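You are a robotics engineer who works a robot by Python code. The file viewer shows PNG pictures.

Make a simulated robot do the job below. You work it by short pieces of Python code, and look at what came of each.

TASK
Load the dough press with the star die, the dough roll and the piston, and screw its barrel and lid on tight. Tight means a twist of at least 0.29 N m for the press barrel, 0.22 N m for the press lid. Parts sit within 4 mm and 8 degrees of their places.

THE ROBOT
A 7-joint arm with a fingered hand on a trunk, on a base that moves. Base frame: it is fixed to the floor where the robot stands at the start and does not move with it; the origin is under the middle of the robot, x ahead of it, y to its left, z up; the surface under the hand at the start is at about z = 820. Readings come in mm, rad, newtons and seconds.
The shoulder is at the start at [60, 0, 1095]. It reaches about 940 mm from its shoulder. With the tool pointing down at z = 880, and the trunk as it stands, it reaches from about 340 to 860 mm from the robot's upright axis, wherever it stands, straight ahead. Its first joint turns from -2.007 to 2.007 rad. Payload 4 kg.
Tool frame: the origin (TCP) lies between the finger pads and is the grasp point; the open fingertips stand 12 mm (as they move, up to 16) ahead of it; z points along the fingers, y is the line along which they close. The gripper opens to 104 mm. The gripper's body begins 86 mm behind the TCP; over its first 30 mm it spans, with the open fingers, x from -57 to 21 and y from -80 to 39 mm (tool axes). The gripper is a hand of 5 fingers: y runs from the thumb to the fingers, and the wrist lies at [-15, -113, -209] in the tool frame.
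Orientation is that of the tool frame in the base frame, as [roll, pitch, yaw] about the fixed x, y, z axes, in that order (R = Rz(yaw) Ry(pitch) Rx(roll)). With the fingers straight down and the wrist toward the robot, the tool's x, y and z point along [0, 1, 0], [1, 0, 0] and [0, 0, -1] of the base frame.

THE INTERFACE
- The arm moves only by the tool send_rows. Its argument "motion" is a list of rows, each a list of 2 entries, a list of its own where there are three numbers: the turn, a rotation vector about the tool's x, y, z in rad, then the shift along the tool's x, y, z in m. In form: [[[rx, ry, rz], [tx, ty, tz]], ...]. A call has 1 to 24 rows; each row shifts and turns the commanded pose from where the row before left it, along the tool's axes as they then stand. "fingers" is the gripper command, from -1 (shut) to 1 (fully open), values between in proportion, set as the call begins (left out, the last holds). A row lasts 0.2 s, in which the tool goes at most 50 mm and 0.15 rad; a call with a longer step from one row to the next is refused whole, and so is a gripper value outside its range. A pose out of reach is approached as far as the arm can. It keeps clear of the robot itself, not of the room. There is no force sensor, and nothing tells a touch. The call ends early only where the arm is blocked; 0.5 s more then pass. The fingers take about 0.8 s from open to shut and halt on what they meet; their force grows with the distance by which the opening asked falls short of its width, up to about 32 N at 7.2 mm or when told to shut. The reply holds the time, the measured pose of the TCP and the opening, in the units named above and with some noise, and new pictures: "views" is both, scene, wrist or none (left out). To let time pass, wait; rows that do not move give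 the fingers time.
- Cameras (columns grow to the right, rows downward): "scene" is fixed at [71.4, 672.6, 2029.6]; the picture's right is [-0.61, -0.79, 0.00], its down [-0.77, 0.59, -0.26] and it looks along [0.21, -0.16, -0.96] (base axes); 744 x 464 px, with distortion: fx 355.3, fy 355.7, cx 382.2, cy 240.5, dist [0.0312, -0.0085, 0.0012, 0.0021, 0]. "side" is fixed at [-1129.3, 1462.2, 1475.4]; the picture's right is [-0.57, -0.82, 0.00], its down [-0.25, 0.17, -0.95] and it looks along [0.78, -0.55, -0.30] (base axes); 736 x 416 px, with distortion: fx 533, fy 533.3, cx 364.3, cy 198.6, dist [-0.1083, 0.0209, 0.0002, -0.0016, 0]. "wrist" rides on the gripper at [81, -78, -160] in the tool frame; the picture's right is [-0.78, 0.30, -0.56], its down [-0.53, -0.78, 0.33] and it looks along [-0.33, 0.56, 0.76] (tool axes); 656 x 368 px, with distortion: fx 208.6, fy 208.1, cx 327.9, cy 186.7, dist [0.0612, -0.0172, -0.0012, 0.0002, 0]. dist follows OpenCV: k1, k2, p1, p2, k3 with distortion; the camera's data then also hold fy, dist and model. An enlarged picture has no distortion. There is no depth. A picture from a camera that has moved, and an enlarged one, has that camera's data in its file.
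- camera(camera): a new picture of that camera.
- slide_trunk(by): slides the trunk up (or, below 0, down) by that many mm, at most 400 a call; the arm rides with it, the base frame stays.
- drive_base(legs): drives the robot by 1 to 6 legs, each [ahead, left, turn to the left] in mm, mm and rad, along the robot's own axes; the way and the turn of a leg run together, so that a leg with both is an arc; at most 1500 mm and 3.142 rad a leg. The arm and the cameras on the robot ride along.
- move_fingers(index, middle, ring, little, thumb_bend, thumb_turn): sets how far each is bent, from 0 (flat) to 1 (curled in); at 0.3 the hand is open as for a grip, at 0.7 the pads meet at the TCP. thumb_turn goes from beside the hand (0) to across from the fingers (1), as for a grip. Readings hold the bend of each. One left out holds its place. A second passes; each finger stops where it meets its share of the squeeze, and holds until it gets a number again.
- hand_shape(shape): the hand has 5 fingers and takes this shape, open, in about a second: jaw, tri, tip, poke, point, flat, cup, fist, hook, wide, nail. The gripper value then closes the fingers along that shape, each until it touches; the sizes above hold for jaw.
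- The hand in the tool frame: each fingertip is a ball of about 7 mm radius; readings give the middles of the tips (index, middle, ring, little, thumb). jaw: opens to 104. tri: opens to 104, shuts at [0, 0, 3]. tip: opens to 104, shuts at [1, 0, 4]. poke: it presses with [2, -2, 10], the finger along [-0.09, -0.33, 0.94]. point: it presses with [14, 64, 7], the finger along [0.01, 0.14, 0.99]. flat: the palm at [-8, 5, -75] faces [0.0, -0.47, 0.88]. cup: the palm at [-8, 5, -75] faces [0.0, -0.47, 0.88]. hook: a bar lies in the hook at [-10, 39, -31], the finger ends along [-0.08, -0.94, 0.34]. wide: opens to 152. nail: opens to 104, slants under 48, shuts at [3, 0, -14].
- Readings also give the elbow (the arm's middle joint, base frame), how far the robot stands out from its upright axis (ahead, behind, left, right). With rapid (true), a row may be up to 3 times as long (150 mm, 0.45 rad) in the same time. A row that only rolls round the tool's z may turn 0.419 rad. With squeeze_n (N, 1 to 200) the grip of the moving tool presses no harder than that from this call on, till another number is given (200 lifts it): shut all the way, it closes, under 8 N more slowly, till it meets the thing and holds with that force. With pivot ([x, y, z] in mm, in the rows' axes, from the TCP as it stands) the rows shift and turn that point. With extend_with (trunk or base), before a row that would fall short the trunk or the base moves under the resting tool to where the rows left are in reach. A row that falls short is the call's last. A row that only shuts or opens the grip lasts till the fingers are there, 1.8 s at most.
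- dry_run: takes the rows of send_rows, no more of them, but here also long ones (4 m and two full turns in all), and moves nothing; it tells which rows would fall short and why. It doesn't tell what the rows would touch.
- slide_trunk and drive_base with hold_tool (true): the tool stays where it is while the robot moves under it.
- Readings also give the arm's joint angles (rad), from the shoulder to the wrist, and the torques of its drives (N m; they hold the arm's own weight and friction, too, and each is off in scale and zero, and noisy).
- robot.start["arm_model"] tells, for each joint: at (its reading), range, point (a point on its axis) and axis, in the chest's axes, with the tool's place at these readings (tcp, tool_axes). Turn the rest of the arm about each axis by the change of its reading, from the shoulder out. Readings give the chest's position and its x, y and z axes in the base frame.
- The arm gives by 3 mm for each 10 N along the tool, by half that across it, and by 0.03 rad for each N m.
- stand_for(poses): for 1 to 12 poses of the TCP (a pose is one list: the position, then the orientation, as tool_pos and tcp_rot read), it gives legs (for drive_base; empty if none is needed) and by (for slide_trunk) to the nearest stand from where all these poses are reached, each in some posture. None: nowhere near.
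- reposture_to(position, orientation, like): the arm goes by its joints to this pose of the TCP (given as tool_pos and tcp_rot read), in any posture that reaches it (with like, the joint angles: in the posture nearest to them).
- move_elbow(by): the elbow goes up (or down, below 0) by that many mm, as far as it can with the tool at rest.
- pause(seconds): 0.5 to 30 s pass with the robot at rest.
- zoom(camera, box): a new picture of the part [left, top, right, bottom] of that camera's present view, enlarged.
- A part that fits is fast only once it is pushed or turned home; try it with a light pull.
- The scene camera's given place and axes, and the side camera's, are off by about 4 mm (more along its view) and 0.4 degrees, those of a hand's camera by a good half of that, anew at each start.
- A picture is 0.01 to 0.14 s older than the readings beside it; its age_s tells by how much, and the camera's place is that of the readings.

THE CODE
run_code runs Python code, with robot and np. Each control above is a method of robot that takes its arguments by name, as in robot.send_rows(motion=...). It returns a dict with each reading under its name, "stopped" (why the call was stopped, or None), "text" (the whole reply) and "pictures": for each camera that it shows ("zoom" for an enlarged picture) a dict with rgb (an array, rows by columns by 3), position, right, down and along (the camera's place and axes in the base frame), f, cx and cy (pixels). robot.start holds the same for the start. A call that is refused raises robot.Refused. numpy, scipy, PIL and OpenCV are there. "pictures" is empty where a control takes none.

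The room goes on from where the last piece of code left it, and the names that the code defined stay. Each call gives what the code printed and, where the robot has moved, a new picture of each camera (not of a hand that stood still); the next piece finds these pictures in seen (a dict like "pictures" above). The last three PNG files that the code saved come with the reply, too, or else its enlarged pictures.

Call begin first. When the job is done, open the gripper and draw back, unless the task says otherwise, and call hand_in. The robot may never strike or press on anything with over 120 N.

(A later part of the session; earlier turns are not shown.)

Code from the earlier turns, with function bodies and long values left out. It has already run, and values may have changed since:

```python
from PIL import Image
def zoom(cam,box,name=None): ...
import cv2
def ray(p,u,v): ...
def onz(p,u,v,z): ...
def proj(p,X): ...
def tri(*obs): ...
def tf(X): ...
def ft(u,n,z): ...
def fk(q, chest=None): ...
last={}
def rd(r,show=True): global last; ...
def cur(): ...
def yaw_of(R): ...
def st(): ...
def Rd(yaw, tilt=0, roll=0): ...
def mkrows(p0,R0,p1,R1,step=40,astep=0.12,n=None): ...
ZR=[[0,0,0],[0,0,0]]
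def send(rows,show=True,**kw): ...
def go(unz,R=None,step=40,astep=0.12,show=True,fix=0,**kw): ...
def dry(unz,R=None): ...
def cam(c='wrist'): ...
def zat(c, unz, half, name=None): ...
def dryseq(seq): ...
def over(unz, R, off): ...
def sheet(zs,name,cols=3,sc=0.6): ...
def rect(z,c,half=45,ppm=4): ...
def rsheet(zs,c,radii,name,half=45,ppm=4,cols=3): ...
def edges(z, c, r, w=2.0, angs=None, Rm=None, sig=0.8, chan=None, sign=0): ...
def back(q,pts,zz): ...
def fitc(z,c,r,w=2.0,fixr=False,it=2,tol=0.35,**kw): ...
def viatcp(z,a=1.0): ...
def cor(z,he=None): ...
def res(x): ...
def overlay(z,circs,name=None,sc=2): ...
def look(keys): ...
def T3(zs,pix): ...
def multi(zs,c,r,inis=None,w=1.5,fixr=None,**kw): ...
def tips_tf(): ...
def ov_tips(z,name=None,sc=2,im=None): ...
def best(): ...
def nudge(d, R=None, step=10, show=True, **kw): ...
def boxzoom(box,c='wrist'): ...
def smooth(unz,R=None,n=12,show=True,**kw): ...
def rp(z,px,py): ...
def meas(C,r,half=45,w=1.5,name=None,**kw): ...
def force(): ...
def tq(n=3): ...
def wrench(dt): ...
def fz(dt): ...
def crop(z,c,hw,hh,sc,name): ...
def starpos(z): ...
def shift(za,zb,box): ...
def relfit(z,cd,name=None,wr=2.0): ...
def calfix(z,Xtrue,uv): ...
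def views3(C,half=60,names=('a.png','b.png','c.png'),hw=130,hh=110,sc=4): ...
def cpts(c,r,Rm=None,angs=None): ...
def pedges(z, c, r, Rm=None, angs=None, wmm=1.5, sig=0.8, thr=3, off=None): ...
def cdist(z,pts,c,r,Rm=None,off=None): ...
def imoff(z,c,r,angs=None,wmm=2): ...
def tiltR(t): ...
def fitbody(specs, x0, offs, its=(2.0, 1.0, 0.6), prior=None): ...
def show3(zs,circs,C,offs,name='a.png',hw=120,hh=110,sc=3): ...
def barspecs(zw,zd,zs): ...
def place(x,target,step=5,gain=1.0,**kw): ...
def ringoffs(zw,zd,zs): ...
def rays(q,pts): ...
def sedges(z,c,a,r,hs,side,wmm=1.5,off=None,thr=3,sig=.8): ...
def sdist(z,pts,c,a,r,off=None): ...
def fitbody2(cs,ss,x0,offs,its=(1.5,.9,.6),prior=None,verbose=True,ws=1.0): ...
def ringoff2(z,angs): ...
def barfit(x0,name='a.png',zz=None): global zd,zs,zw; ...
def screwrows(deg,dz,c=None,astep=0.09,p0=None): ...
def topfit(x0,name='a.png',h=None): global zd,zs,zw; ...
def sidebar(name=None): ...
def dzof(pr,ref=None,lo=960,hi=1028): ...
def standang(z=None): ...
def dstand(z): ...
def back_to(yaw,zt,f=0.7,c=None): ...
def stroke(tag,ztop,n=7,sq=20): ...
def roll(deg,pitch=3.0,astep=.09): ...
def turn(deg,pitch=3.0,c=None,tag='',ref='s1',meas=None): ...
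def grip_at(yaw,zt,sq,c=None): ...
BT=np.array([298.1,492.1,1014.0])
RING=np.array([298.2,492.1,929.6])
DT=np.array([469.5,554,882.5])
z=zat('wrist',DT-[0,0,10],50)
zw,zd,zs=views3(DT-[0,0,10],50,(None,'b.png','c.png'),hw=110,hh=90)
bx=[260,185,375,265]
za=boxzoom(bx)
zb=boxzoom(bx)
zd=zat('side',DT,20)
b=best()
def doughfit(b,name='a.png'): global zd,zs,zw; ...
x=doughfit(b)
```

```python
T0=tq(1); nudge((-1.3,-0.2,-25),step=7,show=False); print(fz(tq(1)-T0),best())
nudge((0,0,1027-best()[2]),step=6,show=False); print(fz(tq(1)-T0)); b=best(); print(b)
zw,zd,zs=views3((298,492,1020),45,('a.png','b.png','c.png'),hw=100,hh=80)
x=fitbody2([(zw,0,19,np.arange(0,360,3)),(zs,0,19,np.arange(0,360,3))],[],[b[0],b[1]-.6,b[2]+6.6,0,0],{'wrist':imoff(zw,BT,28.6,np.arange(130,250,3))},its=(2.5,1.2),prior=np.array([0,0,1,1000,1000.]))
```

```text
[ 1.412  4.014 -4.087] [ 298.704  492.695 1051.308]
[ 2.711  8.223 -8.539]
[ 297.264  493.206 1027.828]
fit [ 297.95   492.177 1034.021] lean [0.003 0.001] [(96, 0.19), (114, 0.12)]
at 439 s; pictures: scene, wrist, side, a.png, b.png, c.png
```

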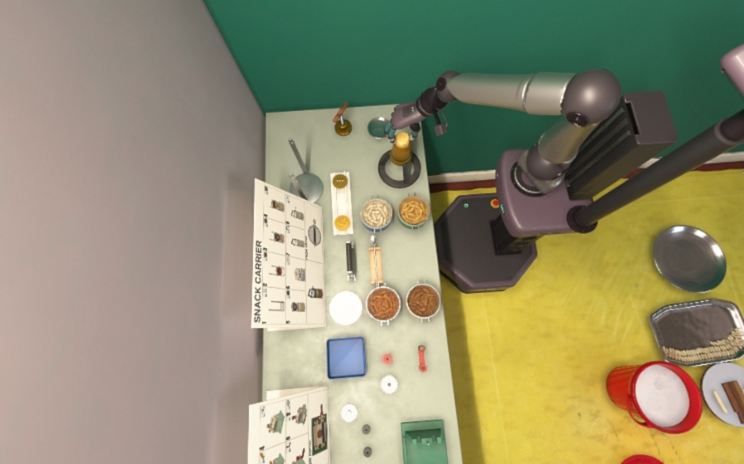

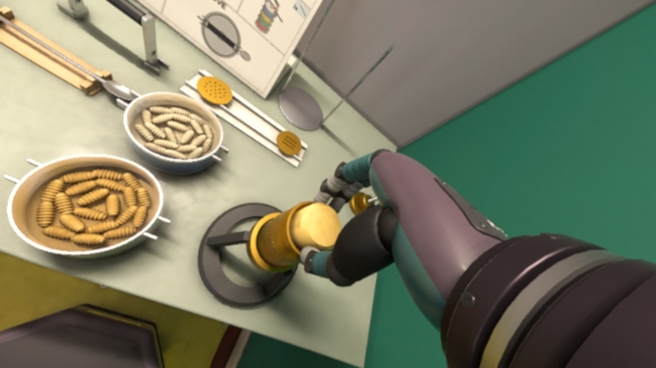

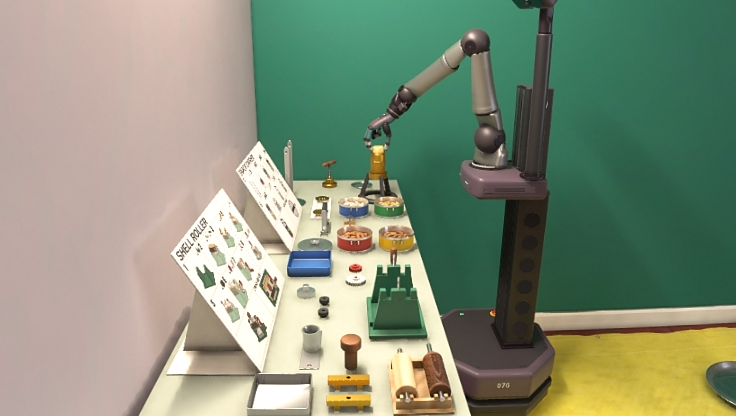

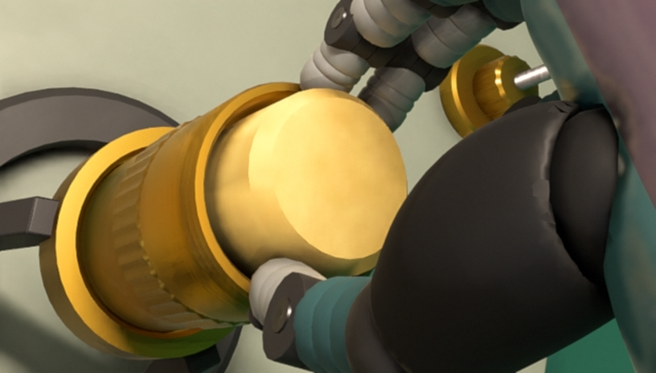

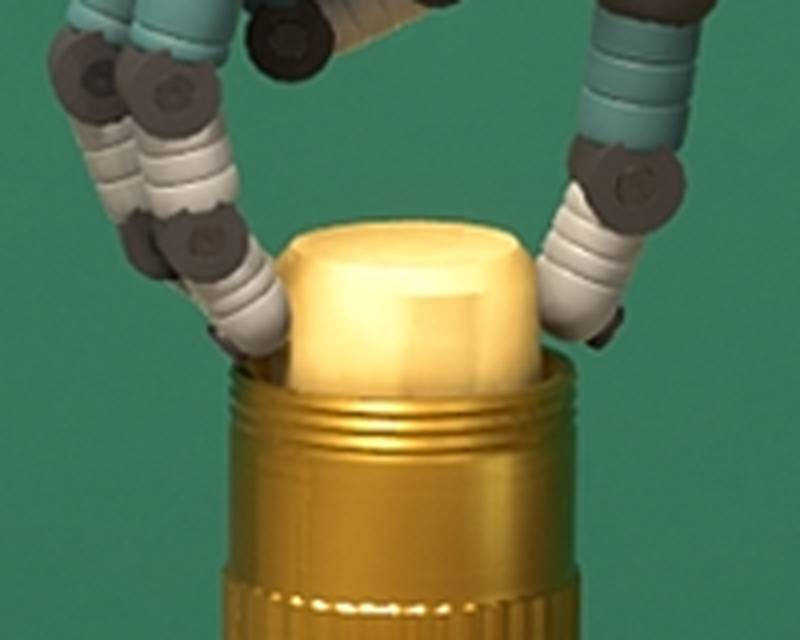

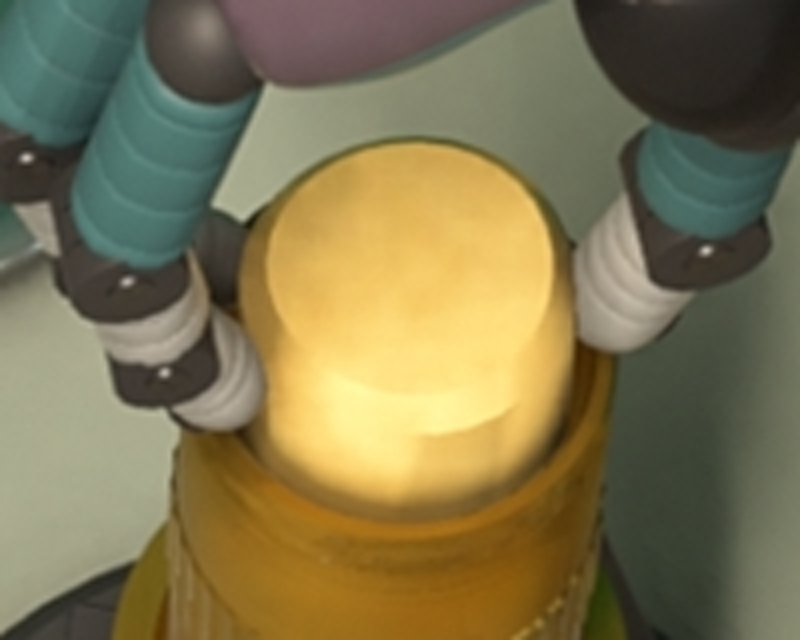

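```python
nudge((0,0.3,-1),show=False); rd(robot.pause(seconds=.5),False)
send([ZR,ZR],fingers=0.2,squeeze_n=200); nudge((0,0,35),step=15,show=False)
R=Rd(0); go(over(BT,R,(81,-78,40)),R,show=False); rd(robot.pause(seconds=.5),False)
z=zat('wrist',BT,40); o=imoff(z,BT,26.1); print(o)
cb,rr,p_,s_=fitc(z,BT,26.1,1.5,fixr=True); print('mouth',cb,s_)
cd,rr,p_,s_=fitc(z,np.r_[cb[:2],976],19,3); print('dough',cd,rr,len(p_),s_)
overlay(z,[(cb,26.1),(cd,rr)],'a.png'); zs=zat('scene',BT,20); crop(zs,BT,100,80,4,'b.png');
```

```text
t 441.4 tcp(u,n,z) [ 298.178  493.788 1026.6  ] yaw,tilt [-0.31  0.19] gap 61.2 stopped None
   q [-0.48, 0.269, -1.101, 2.068, 1.087, 0.628, -1.346] elbow [ 110.  172. 1434.] chest [ 153.   31. 1097.]
[-3.871 -2.838]
mouth [ 297.11   492.313 1014.   ] 0.024609510568192224
dough [298.543 492.961 976.   ] 20.5067542412715 68 0.18671612414942088
at 444 s; pictures: scene, wrist, side, a.png, b.png
```

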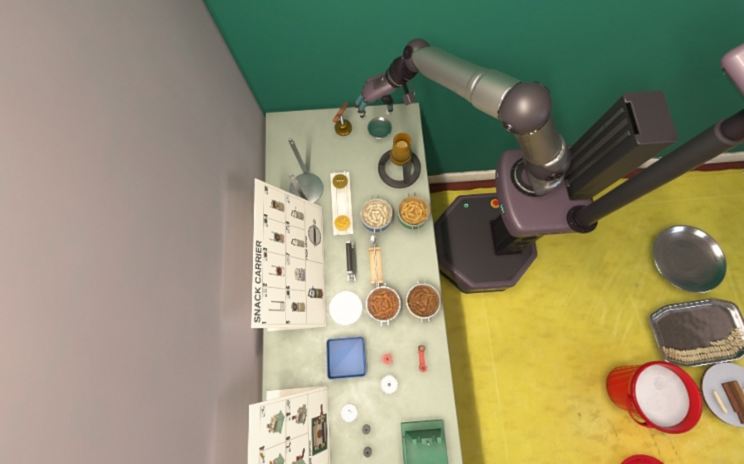

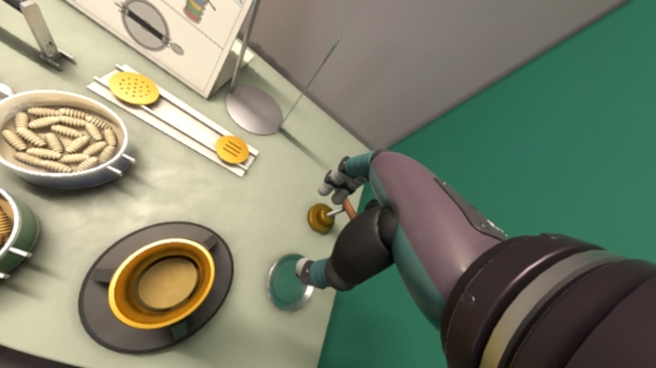

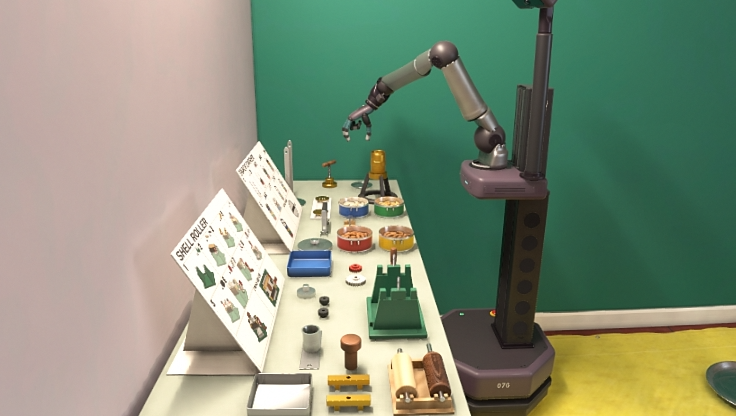

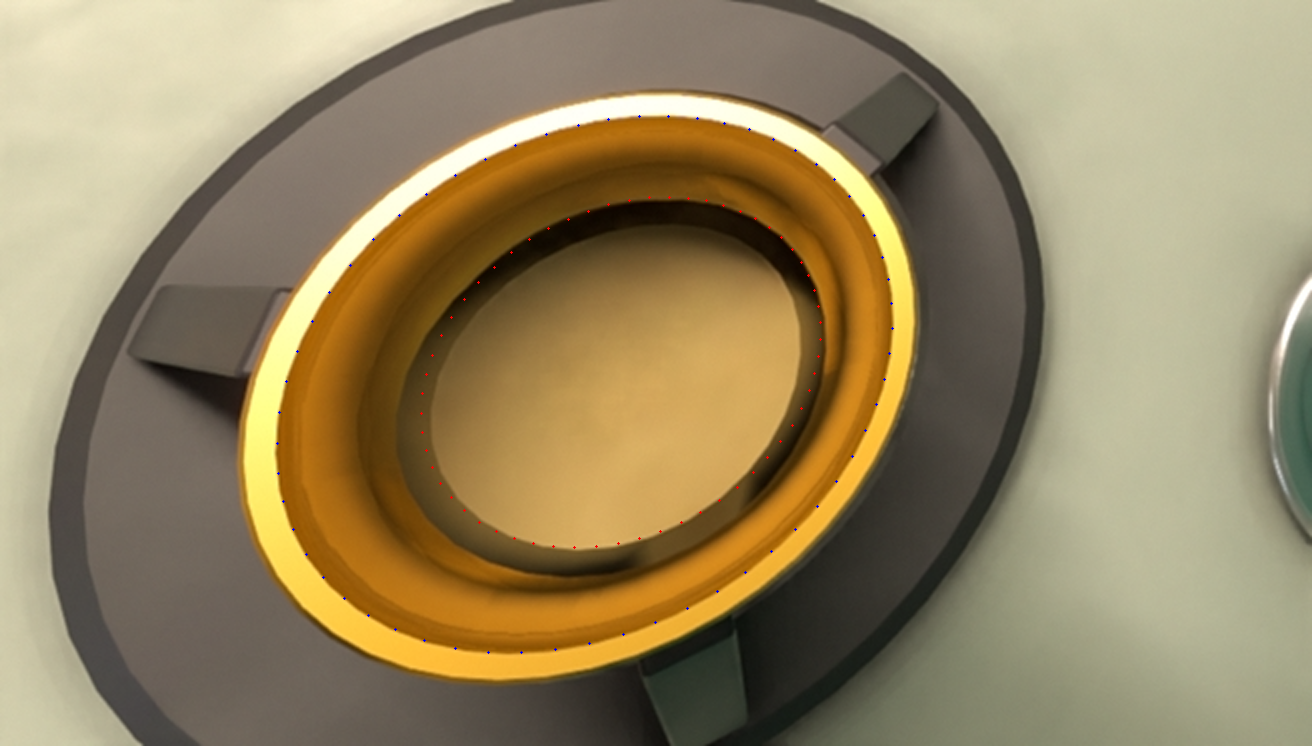

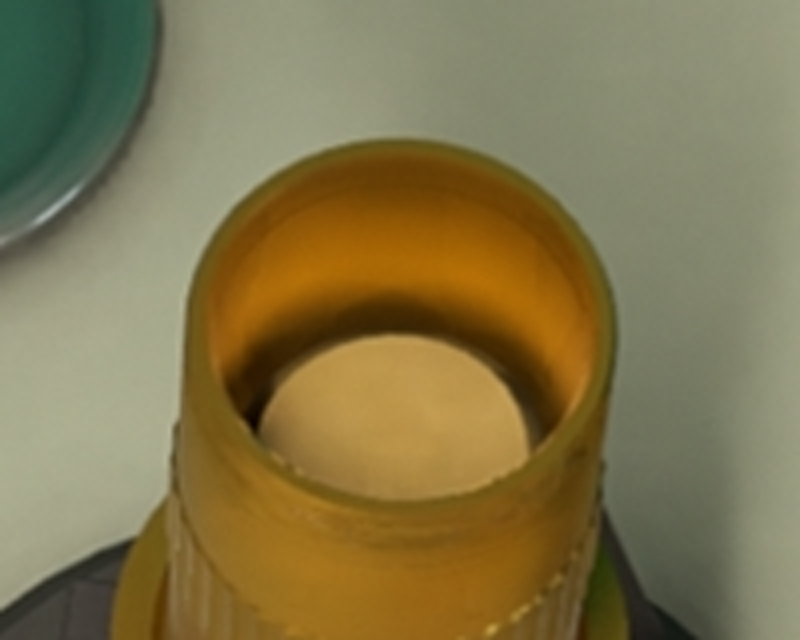

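```python
cd,rr,p_,s_=fitc(z,np.r_[297.6,491.7,976],19.1,1.0); print('dough',cd-cb,rr,len(p_),s_)
cs_,rr,p_,s_=fitc(zs,np.r_[298.3,491.7,976],19.1,1.5,angs=np.r_[-100:100:3]); print('dough by scene',cs_,rr,len(p_),s_)
go((200,500,1110),Rd(0))
r=rd(robot.drive_base(legs=[[0,640,0]]))
PI=np.array([-513,715,850.])
go((-500,690,960),Rd(0)); rd(robot.pause(seconds=.5),False)
vp=[zat('wrist',PI-[0,0,12],45,'a.png')]
```

```text
dough [  1.909  -1.103 -38.   ] 18.873806664145636 120 0.15700215434370332
dough by scene [300.551 490.922 976.   ] 18.957866337719274 55 0.1461255406238799
t 447.1 tcp(u,n,z) [ 199.934  498.344 1111.   ] yaw,tilt [-0.08  0.03] gap 61.3 stopped None
   q [-1.587, 0.241, -1.955, 2.011, 0.67, 0.684, -0.721] elbow [  68.   87. 1436.] chest [ 153.   30. 1096.]
t 450.9 tcp(u,n,z) [-434.038  498.718 1109.3  ] yaw,tilt [-0.08  0.03] gap 61.3 stopped None
   q [-1.585, 0.239, -1.951, 2.011, 0.668, 0.682, -0.719] elbow [-565.   88. 1437.] chest [-483.   30. 1097.]
t 453.8 tcp(u,n,z) [-500.486  687.532  963.9  ] yaw,tilt [-0.08  0.21] gap 61.3 stopped None
   q [-0.55, 0.77, -0.801, 1.59, 1.145, 0.508, -0.82] elbow [-611.  298. 1346.] chest [-483.   31. 1097.]
at 454 s; pictures: scene, wrist, side, a.png
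```

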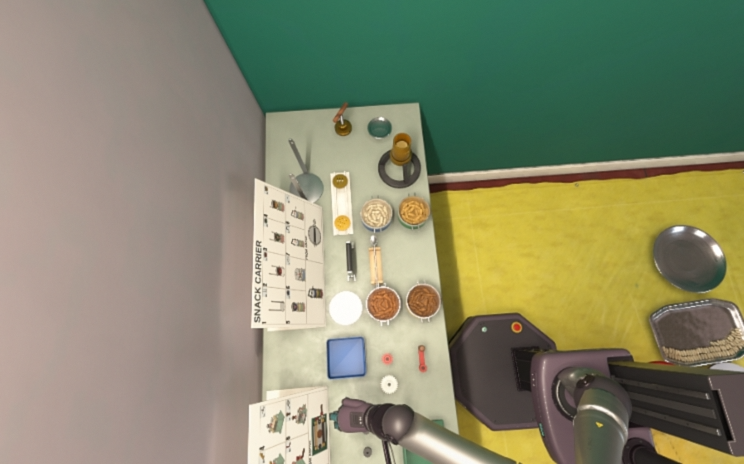

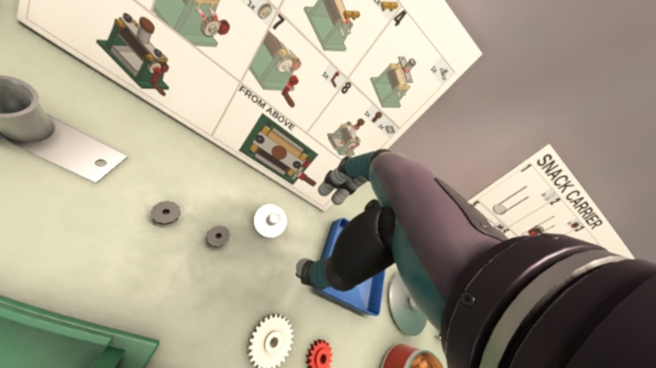

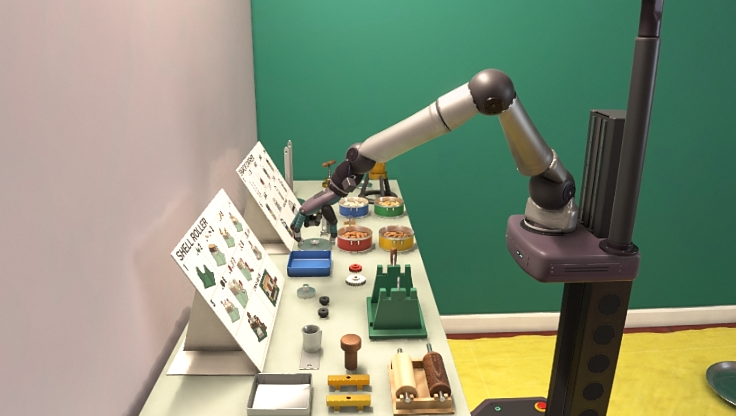

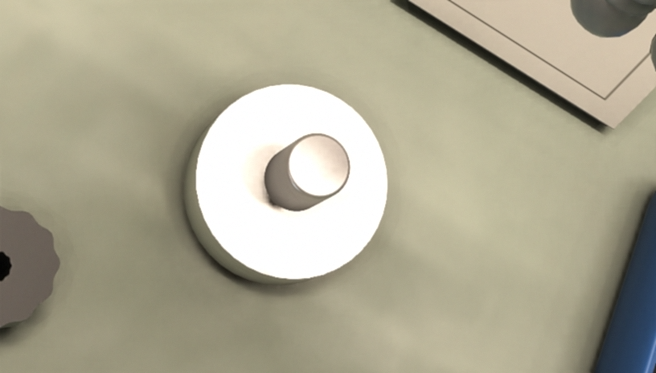

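```python
zc=boxzoom([60,0,480,200]); Image.fromarray(cv2.resize(zc['rgb'],None,fx=2,fy=2,interpolation=cv2.INTER_CUBIC)).save('b.png')
X=tf(onz(cor(vp[0]),291,181,832.5)); print(X); PD=X
go((-505,700,900),Rd(30),step=25); rd(robot.pause(seconds=.5),False); vp.append(zat('wrist',PD,40))
go((-510,700,900),Rd(-30),step=25); rd(robot.pause(seconds=.5),False); vp.append(zat('wrist',PD,40))
x=multi(vp,PD,25,w=2); PD=x[:3]; RP=x[3]
for zk in (850,): rsheet(vp,np.r_[PD[:2],zk],[8],'a.png',half=35)
zd=zat('side',PD,20); im=overlay(zd,[(PD,RP),(np.r_[PD[:2],820.5],RP),(np.r_[PD[:2],850.5],8)],sc=3); Image.fromarray(im[350:900,750:1500]).save('c.png')
```

```text
[-516.565  714.951  832.5  ]
t 455.9 tcp(u,n,z) [-504.91   701.865  898.8  ] yaw,tilt [30.23  0.17] gap 61.3 stopped None
   q [-0.215, 0.878, -0.473, 1.454, 1.314, 0.686, -1.538] elbow [-540.  354. 1319.] chest [-483.   31. 1097.]
t 458.7 tcp(u,n,z) [-511.3    699.566  898.2  ] yaw,tilt [-30.05   0.43] gap 61.3 stopped None
   q [-0.805, 1.143, -1.108, 1.515, 1.052, 0.529, 0.031] elbow [-712.  308. 1241.] chest [-483.   31. 1097.]
   [-515.84   715.991  832.5  ] 24.2 120 0.026
   [-515.197  716.454  832.5  ] 24.16 120 0.031
   [-515.895  715.905  832.5  ] 24.17 107 0.063
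=> [-515.58   716.225  832.233   24.201] rms 0.2816322564879003
at 459 s; pictures: scene, wrist, side, b.png, a.png, c.png
```

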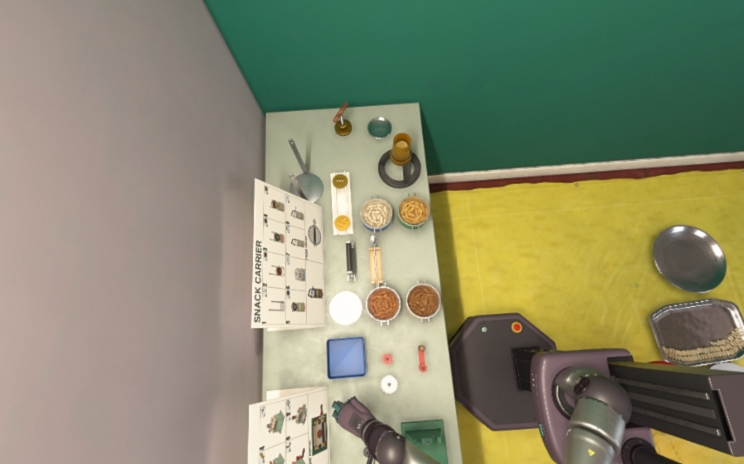

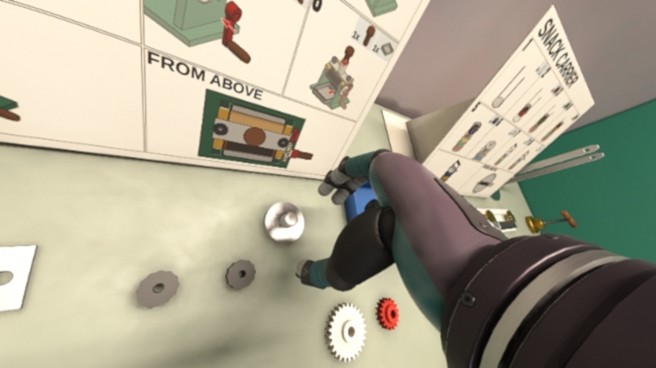

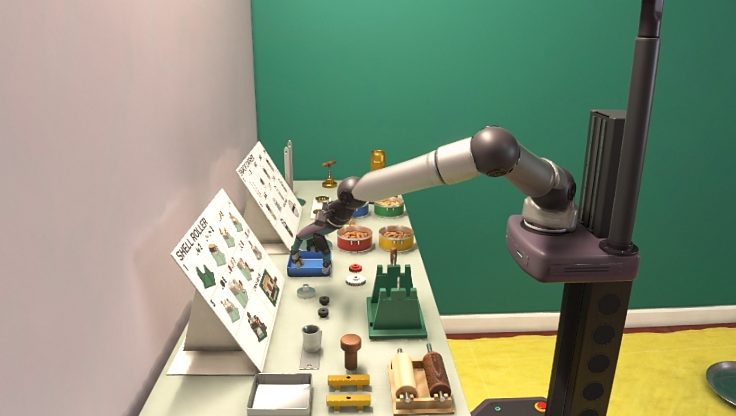

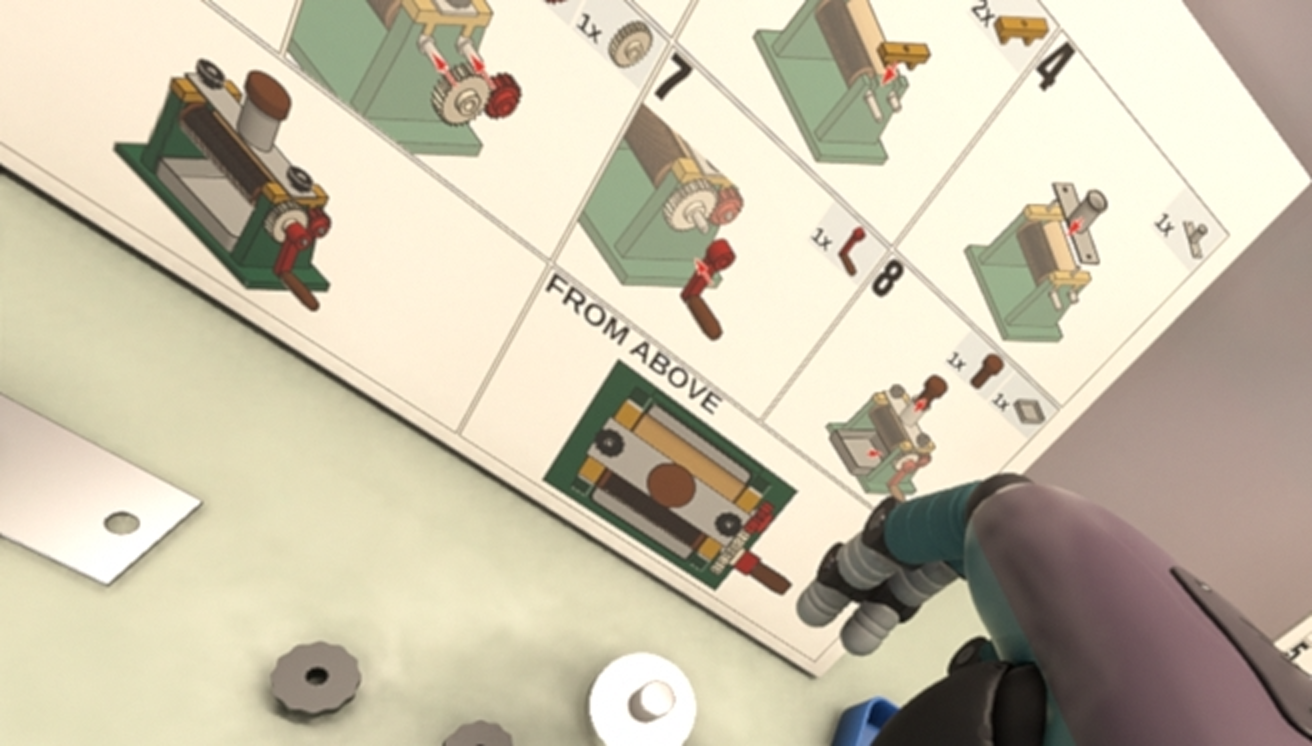

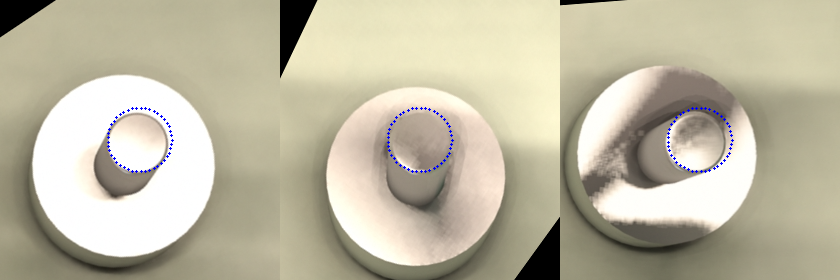

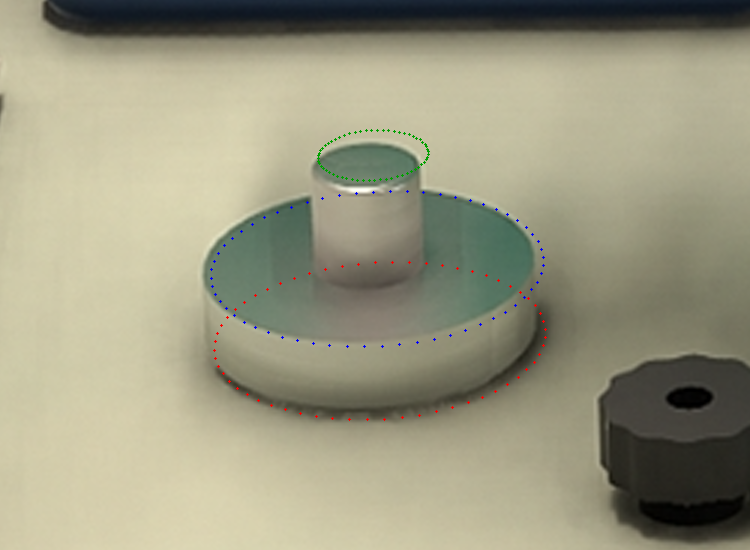

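```python
go((-515.6,714.5,875),Rd(0),step=20,show=False,fingers=-0.2)
c,b,z=meas(PD,RP,40)
nudge(np.r_[c[0],c[1]-1.4,853]-b,Rd(0),step=8,show=False)
c,b,z=meas(PD,RP,40)
nudge(np.r_[c[0],c[1]-1.4,845.5]-b,Rd(0),step=4,show=False)
c,b,z=meas(PD,RP,40,name='a.png'); print(last['fingertips'])
zd=zat('side',PD+[0,0,25],20); crop(zd,PD+[0,0,22],170,120,3,'b.png');
```

```text
obj [-515.702  716.405  832.233] n 106 sd 0.065 tcp [-514.55   714.564  875.41 ] in tool [ 1.029  1.638 43.188]
obj [-515.277  717.21   832.233] n 95 sd 0.064 tcp [-516.196  715.339  853.596] in tool [-0.956  1.862 21.362]
obj [-515.623  716.053  832.233] n 96 sd 0.074 tcp [-515.035  715.39   844.668] in tool [ 0.608  0.675 12.433]
[[8.8, 28.7, 4.9], [-8.0, 27.8, 5.1], [-24.6, -7.0, -55.0], [-36.1, -8.4, -62.1], [-0.5, -29.4, 3.0]]
at 464 s; pictures: scene, wrist, side, a.png, b.png
```

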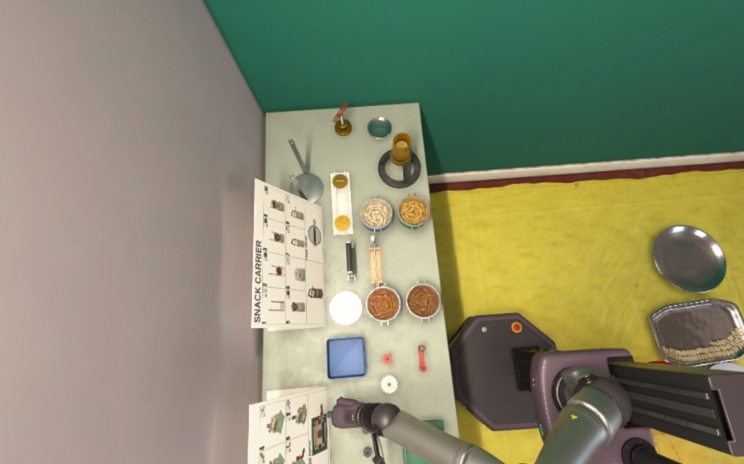

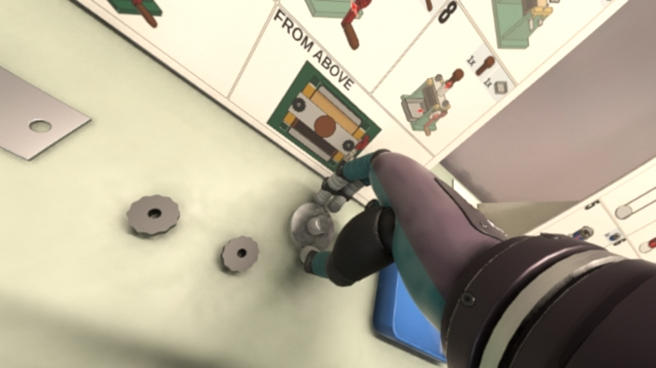

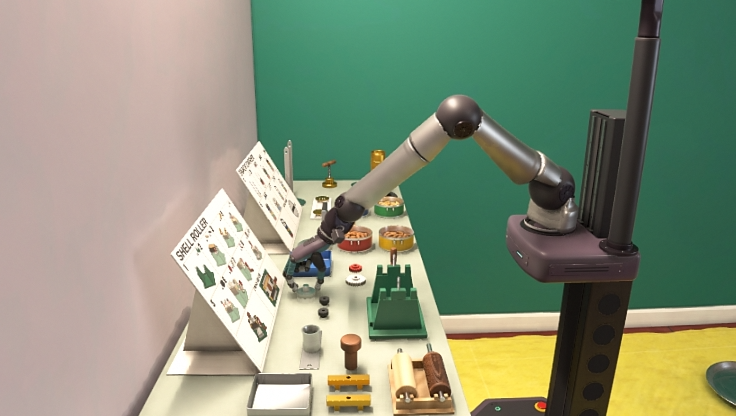

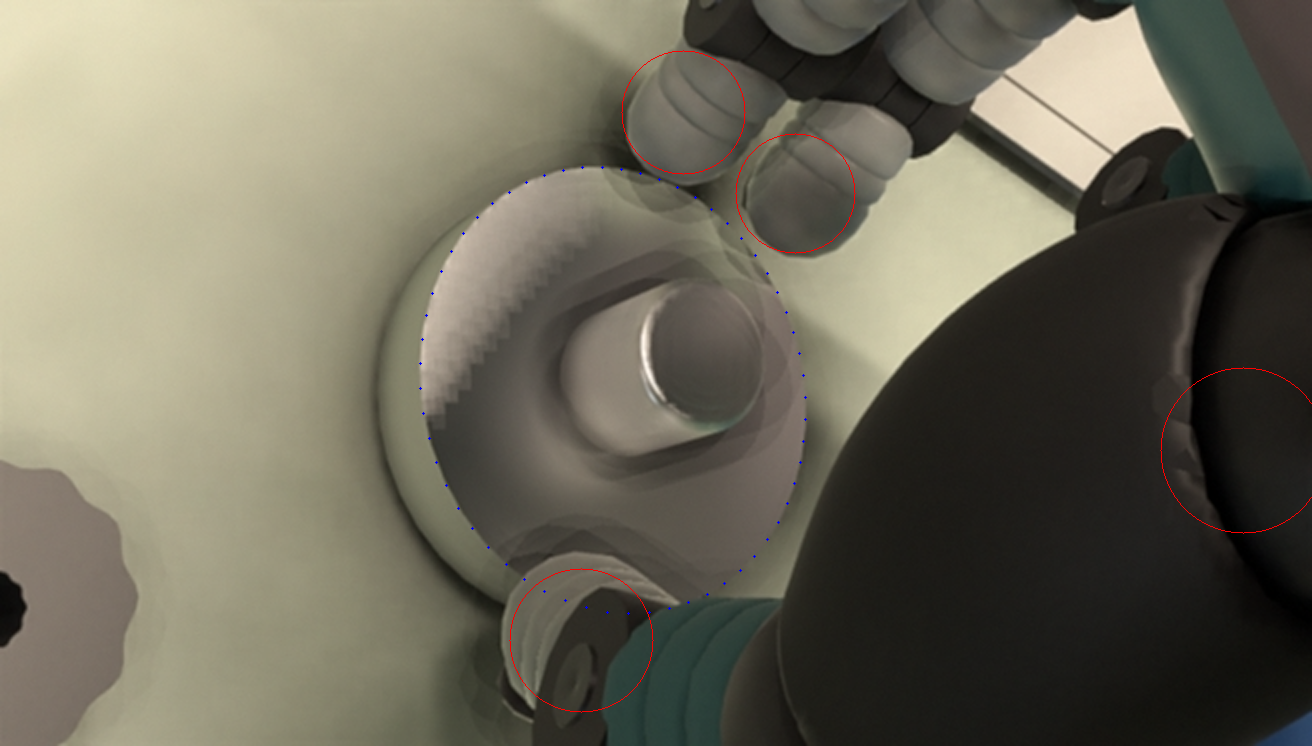

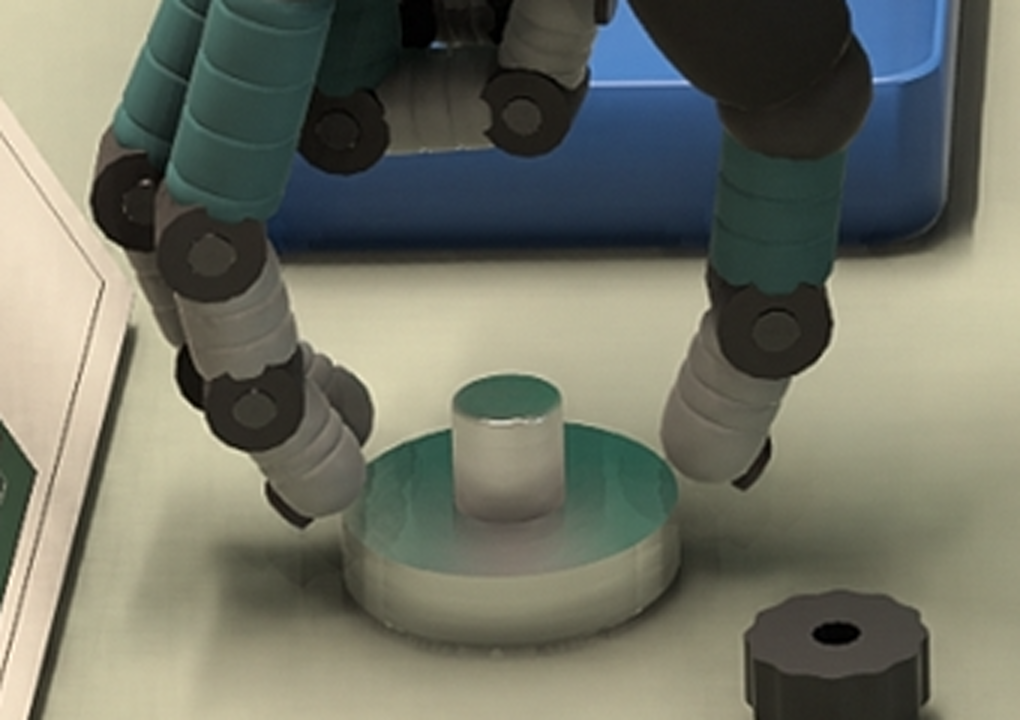

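```python
nudge((-0.4,0,1.8),show=False); rd(robot.pause(seconds=.5),False); print(best())
send([ZR],fingers=-1,squeeze_n=12); rd(robot.pause(seconds=1),True); print(last['fingertips']); bg=best()
nudge((0,0,14),step=4); rd(robot.pause(seconds=.5),False)
bx=[260,190,375,270]; za=boxzoom(bx)
b=best(); smooth(b+[15,-15,3],n=3,show=False); smooth(b,n=3,show=False); rd(robot.pause(seconds=3),True); zb=boxzoom(bx); print(last['fingertips'])
sheet([za,zb],'a.png',2,1); zd=zat('side',PD+[0,0,25],20); crop(zd,PD+[0,0,32],170,120,3,'b.png');
```

```text
[-515.811  715.549  846.208]
t 467.2 tcp(u,n,z) [-515.295  716.338  845.7  ] yaw,tilt [0.43 0.12] gap 9.9 stopped None
   q [-0.382, 0.981, -0.527, 1.494, 1.4, 0.307, -1.075] elbow [-590.  363. 1290.] chest [-483.   31. 1097.]
t 468.2 tcp(u,n,z) [-515.212  716.393  845.8  ] yaw,tilt [0.43 0.12] gap 9.5 stopped None
   q [-0.382, 0.981, -0.527, 1.494, 1.4, 0.307, -1.075] elbow [-590.  363. 1290.] chest [-483.   31. 1097.]
[[9.5, 7.4, 2.4], [-9.5, 6.8, 4.3], [-25.4, -6.4, -64.6], [-37.0, -6.2, -69.3], [0.5, -14.8, 3.6]]
t 469.6 tcp(u,n,z) [-516.484  717.231  861.2  ] yaw,tilt [0.43 0.12] gap 9.2 stopped None
   q [-0.405, 0.96, -0.564, 1.496, 1.347, 0.337, -1.012] elbow [-597.  357. 1296.] chest [-483.   31. 1097.]
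t 475.1 tcp(u,n,z) [-516.134  715.066  860.2  ] yaw,tilt [0.43 0.12] gap 7.8 stopped None
   q [-0.398, 0.956, -0.55, 1.499, 1.342, 0.328, -1.016] elbow [-592.  353. 1296.] chest [-483.   31. 1097.]
[[7.6, 8.0, 4.0], [-8.6, 6.8, 4.1], [-25.1, -4.3, -65.2], [-36.3, -6.3, -71.4], [-0.6, -15.1, 1.9]]
at 475 s; pictures: scene, wrist, side, a.png, b.png
```

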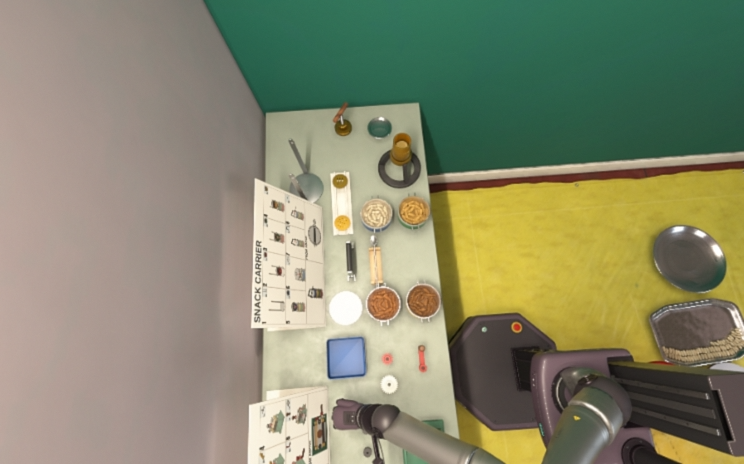

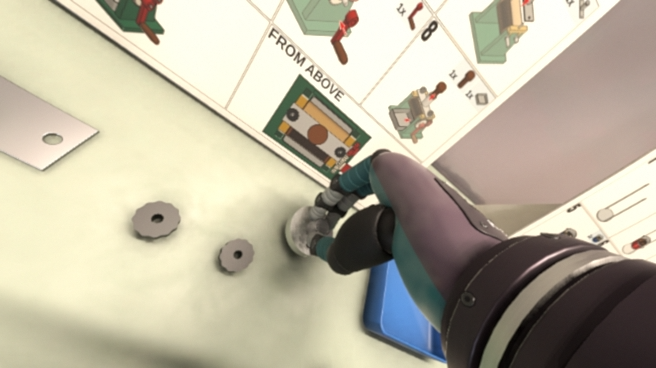

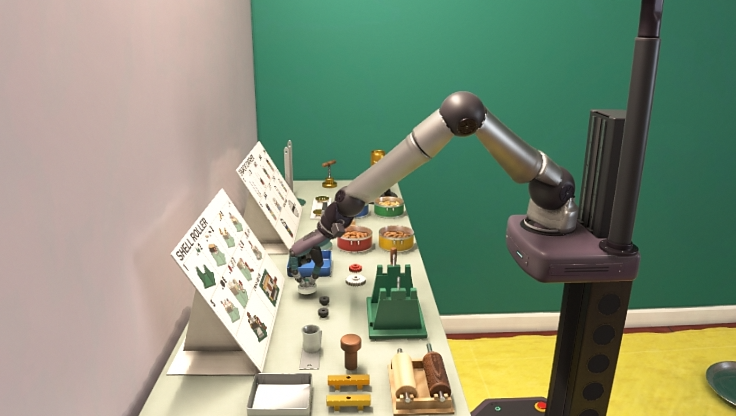

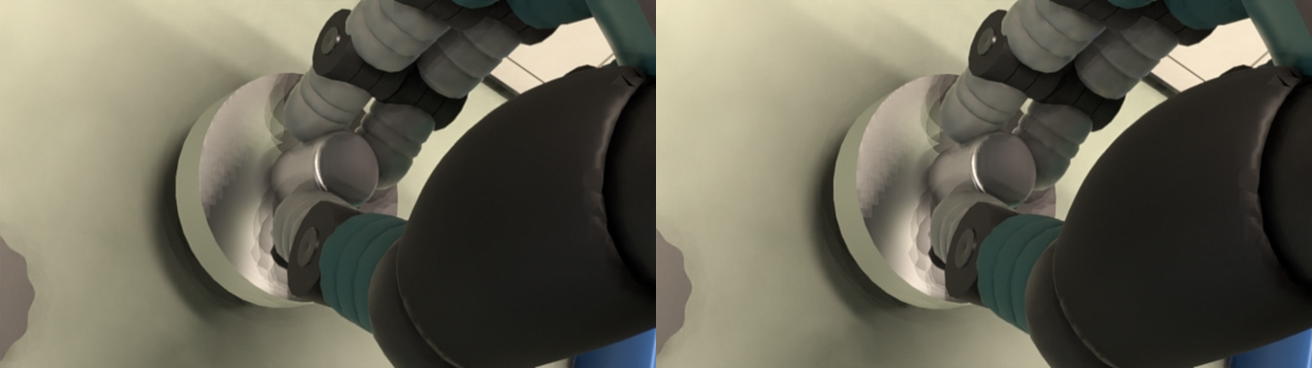

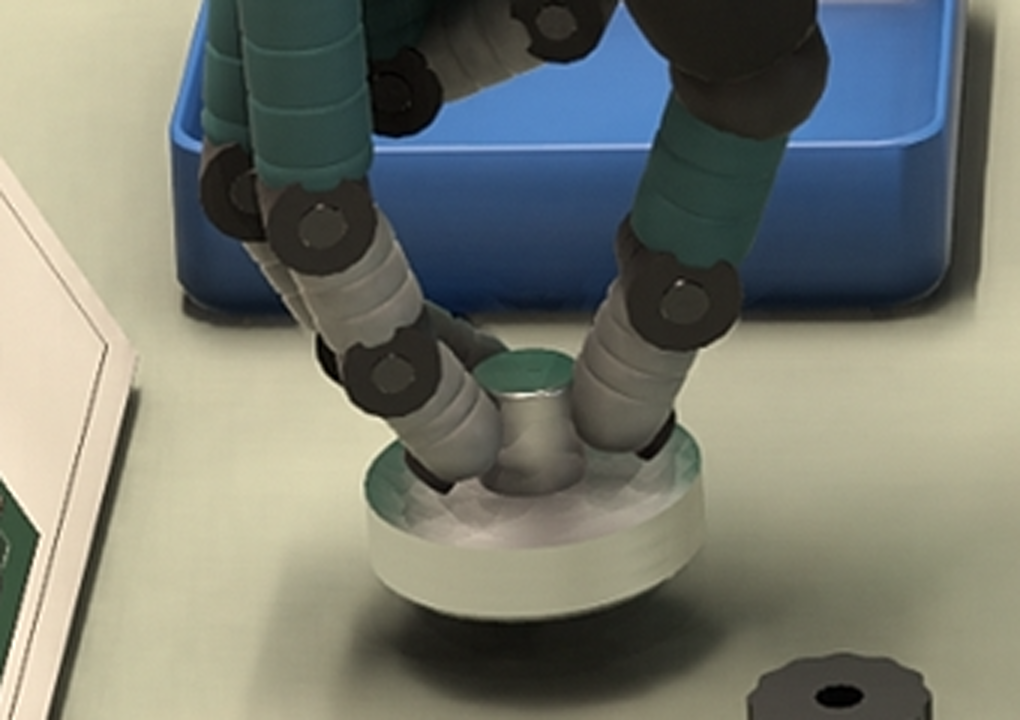

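```python
smooth((-510,690,960),Rd(0),n=8,show=False); smooth((-440,560,1065),Rd(0),n=10)
r=rd(robot.drive_base(legs=[[0,-634,0]])); print(last['fingertips'])
smooth((298.2,495,1052),Rd(0),n=9); rd(robot.pause(seconds=.5),False); b=best(); print(b)
zw,zd,zs=views3((298,492,1025),50,('a.png','b.png','c.png'),hw=100,hh=80,sc=5)
```

```text
t 480.2 tcp(u,n,z) [-441.453  559.356 1065.5  ] yaw,tilt [-0.03  0.07] gap 7.5 stopped None
   q [-0.805, 0.295, -1.114, 1.922, 0.784, 0.557, -0.771] elbow [-556.  159. 1432.] chest [-483.   30. 1097.]
t 483.6 tcp(u,n,z) [ 188.559  560.083 1064.6  ] yaw,tilt [0.15 0.07] gap 7.5 stopped None
   q [-0.803, 0.295, -1.112, 1.922, 0.787, 0.557, -0.773] elbow [  76.  160. 1430.] chest [ 150.   31. 1096.]
[[7.6, 8.0, 4.0], [-8.6, 6.8, 4.1], [-25.1, -4.3, -65.2], [-36.3, -6.3, -71.4], [0.1, -14.8, 3.1]]
t 486.1 tcp(u,n,z) [ 297.768  494.955 1053.8  ] yaw,tilt [0.15 0.07] gap 7.5 stopped None
   q [-0.454, 0.188, -1.063, 2.019, 0.897, 0.639, -1.192] elbow [ 117.  149. 1437.] chest [ 149.   31. 1097.]
[ 297.646  495.332 1053.932]
at 487 s; pictures: scene, wrist, side, a.png, b.png, c.png
```

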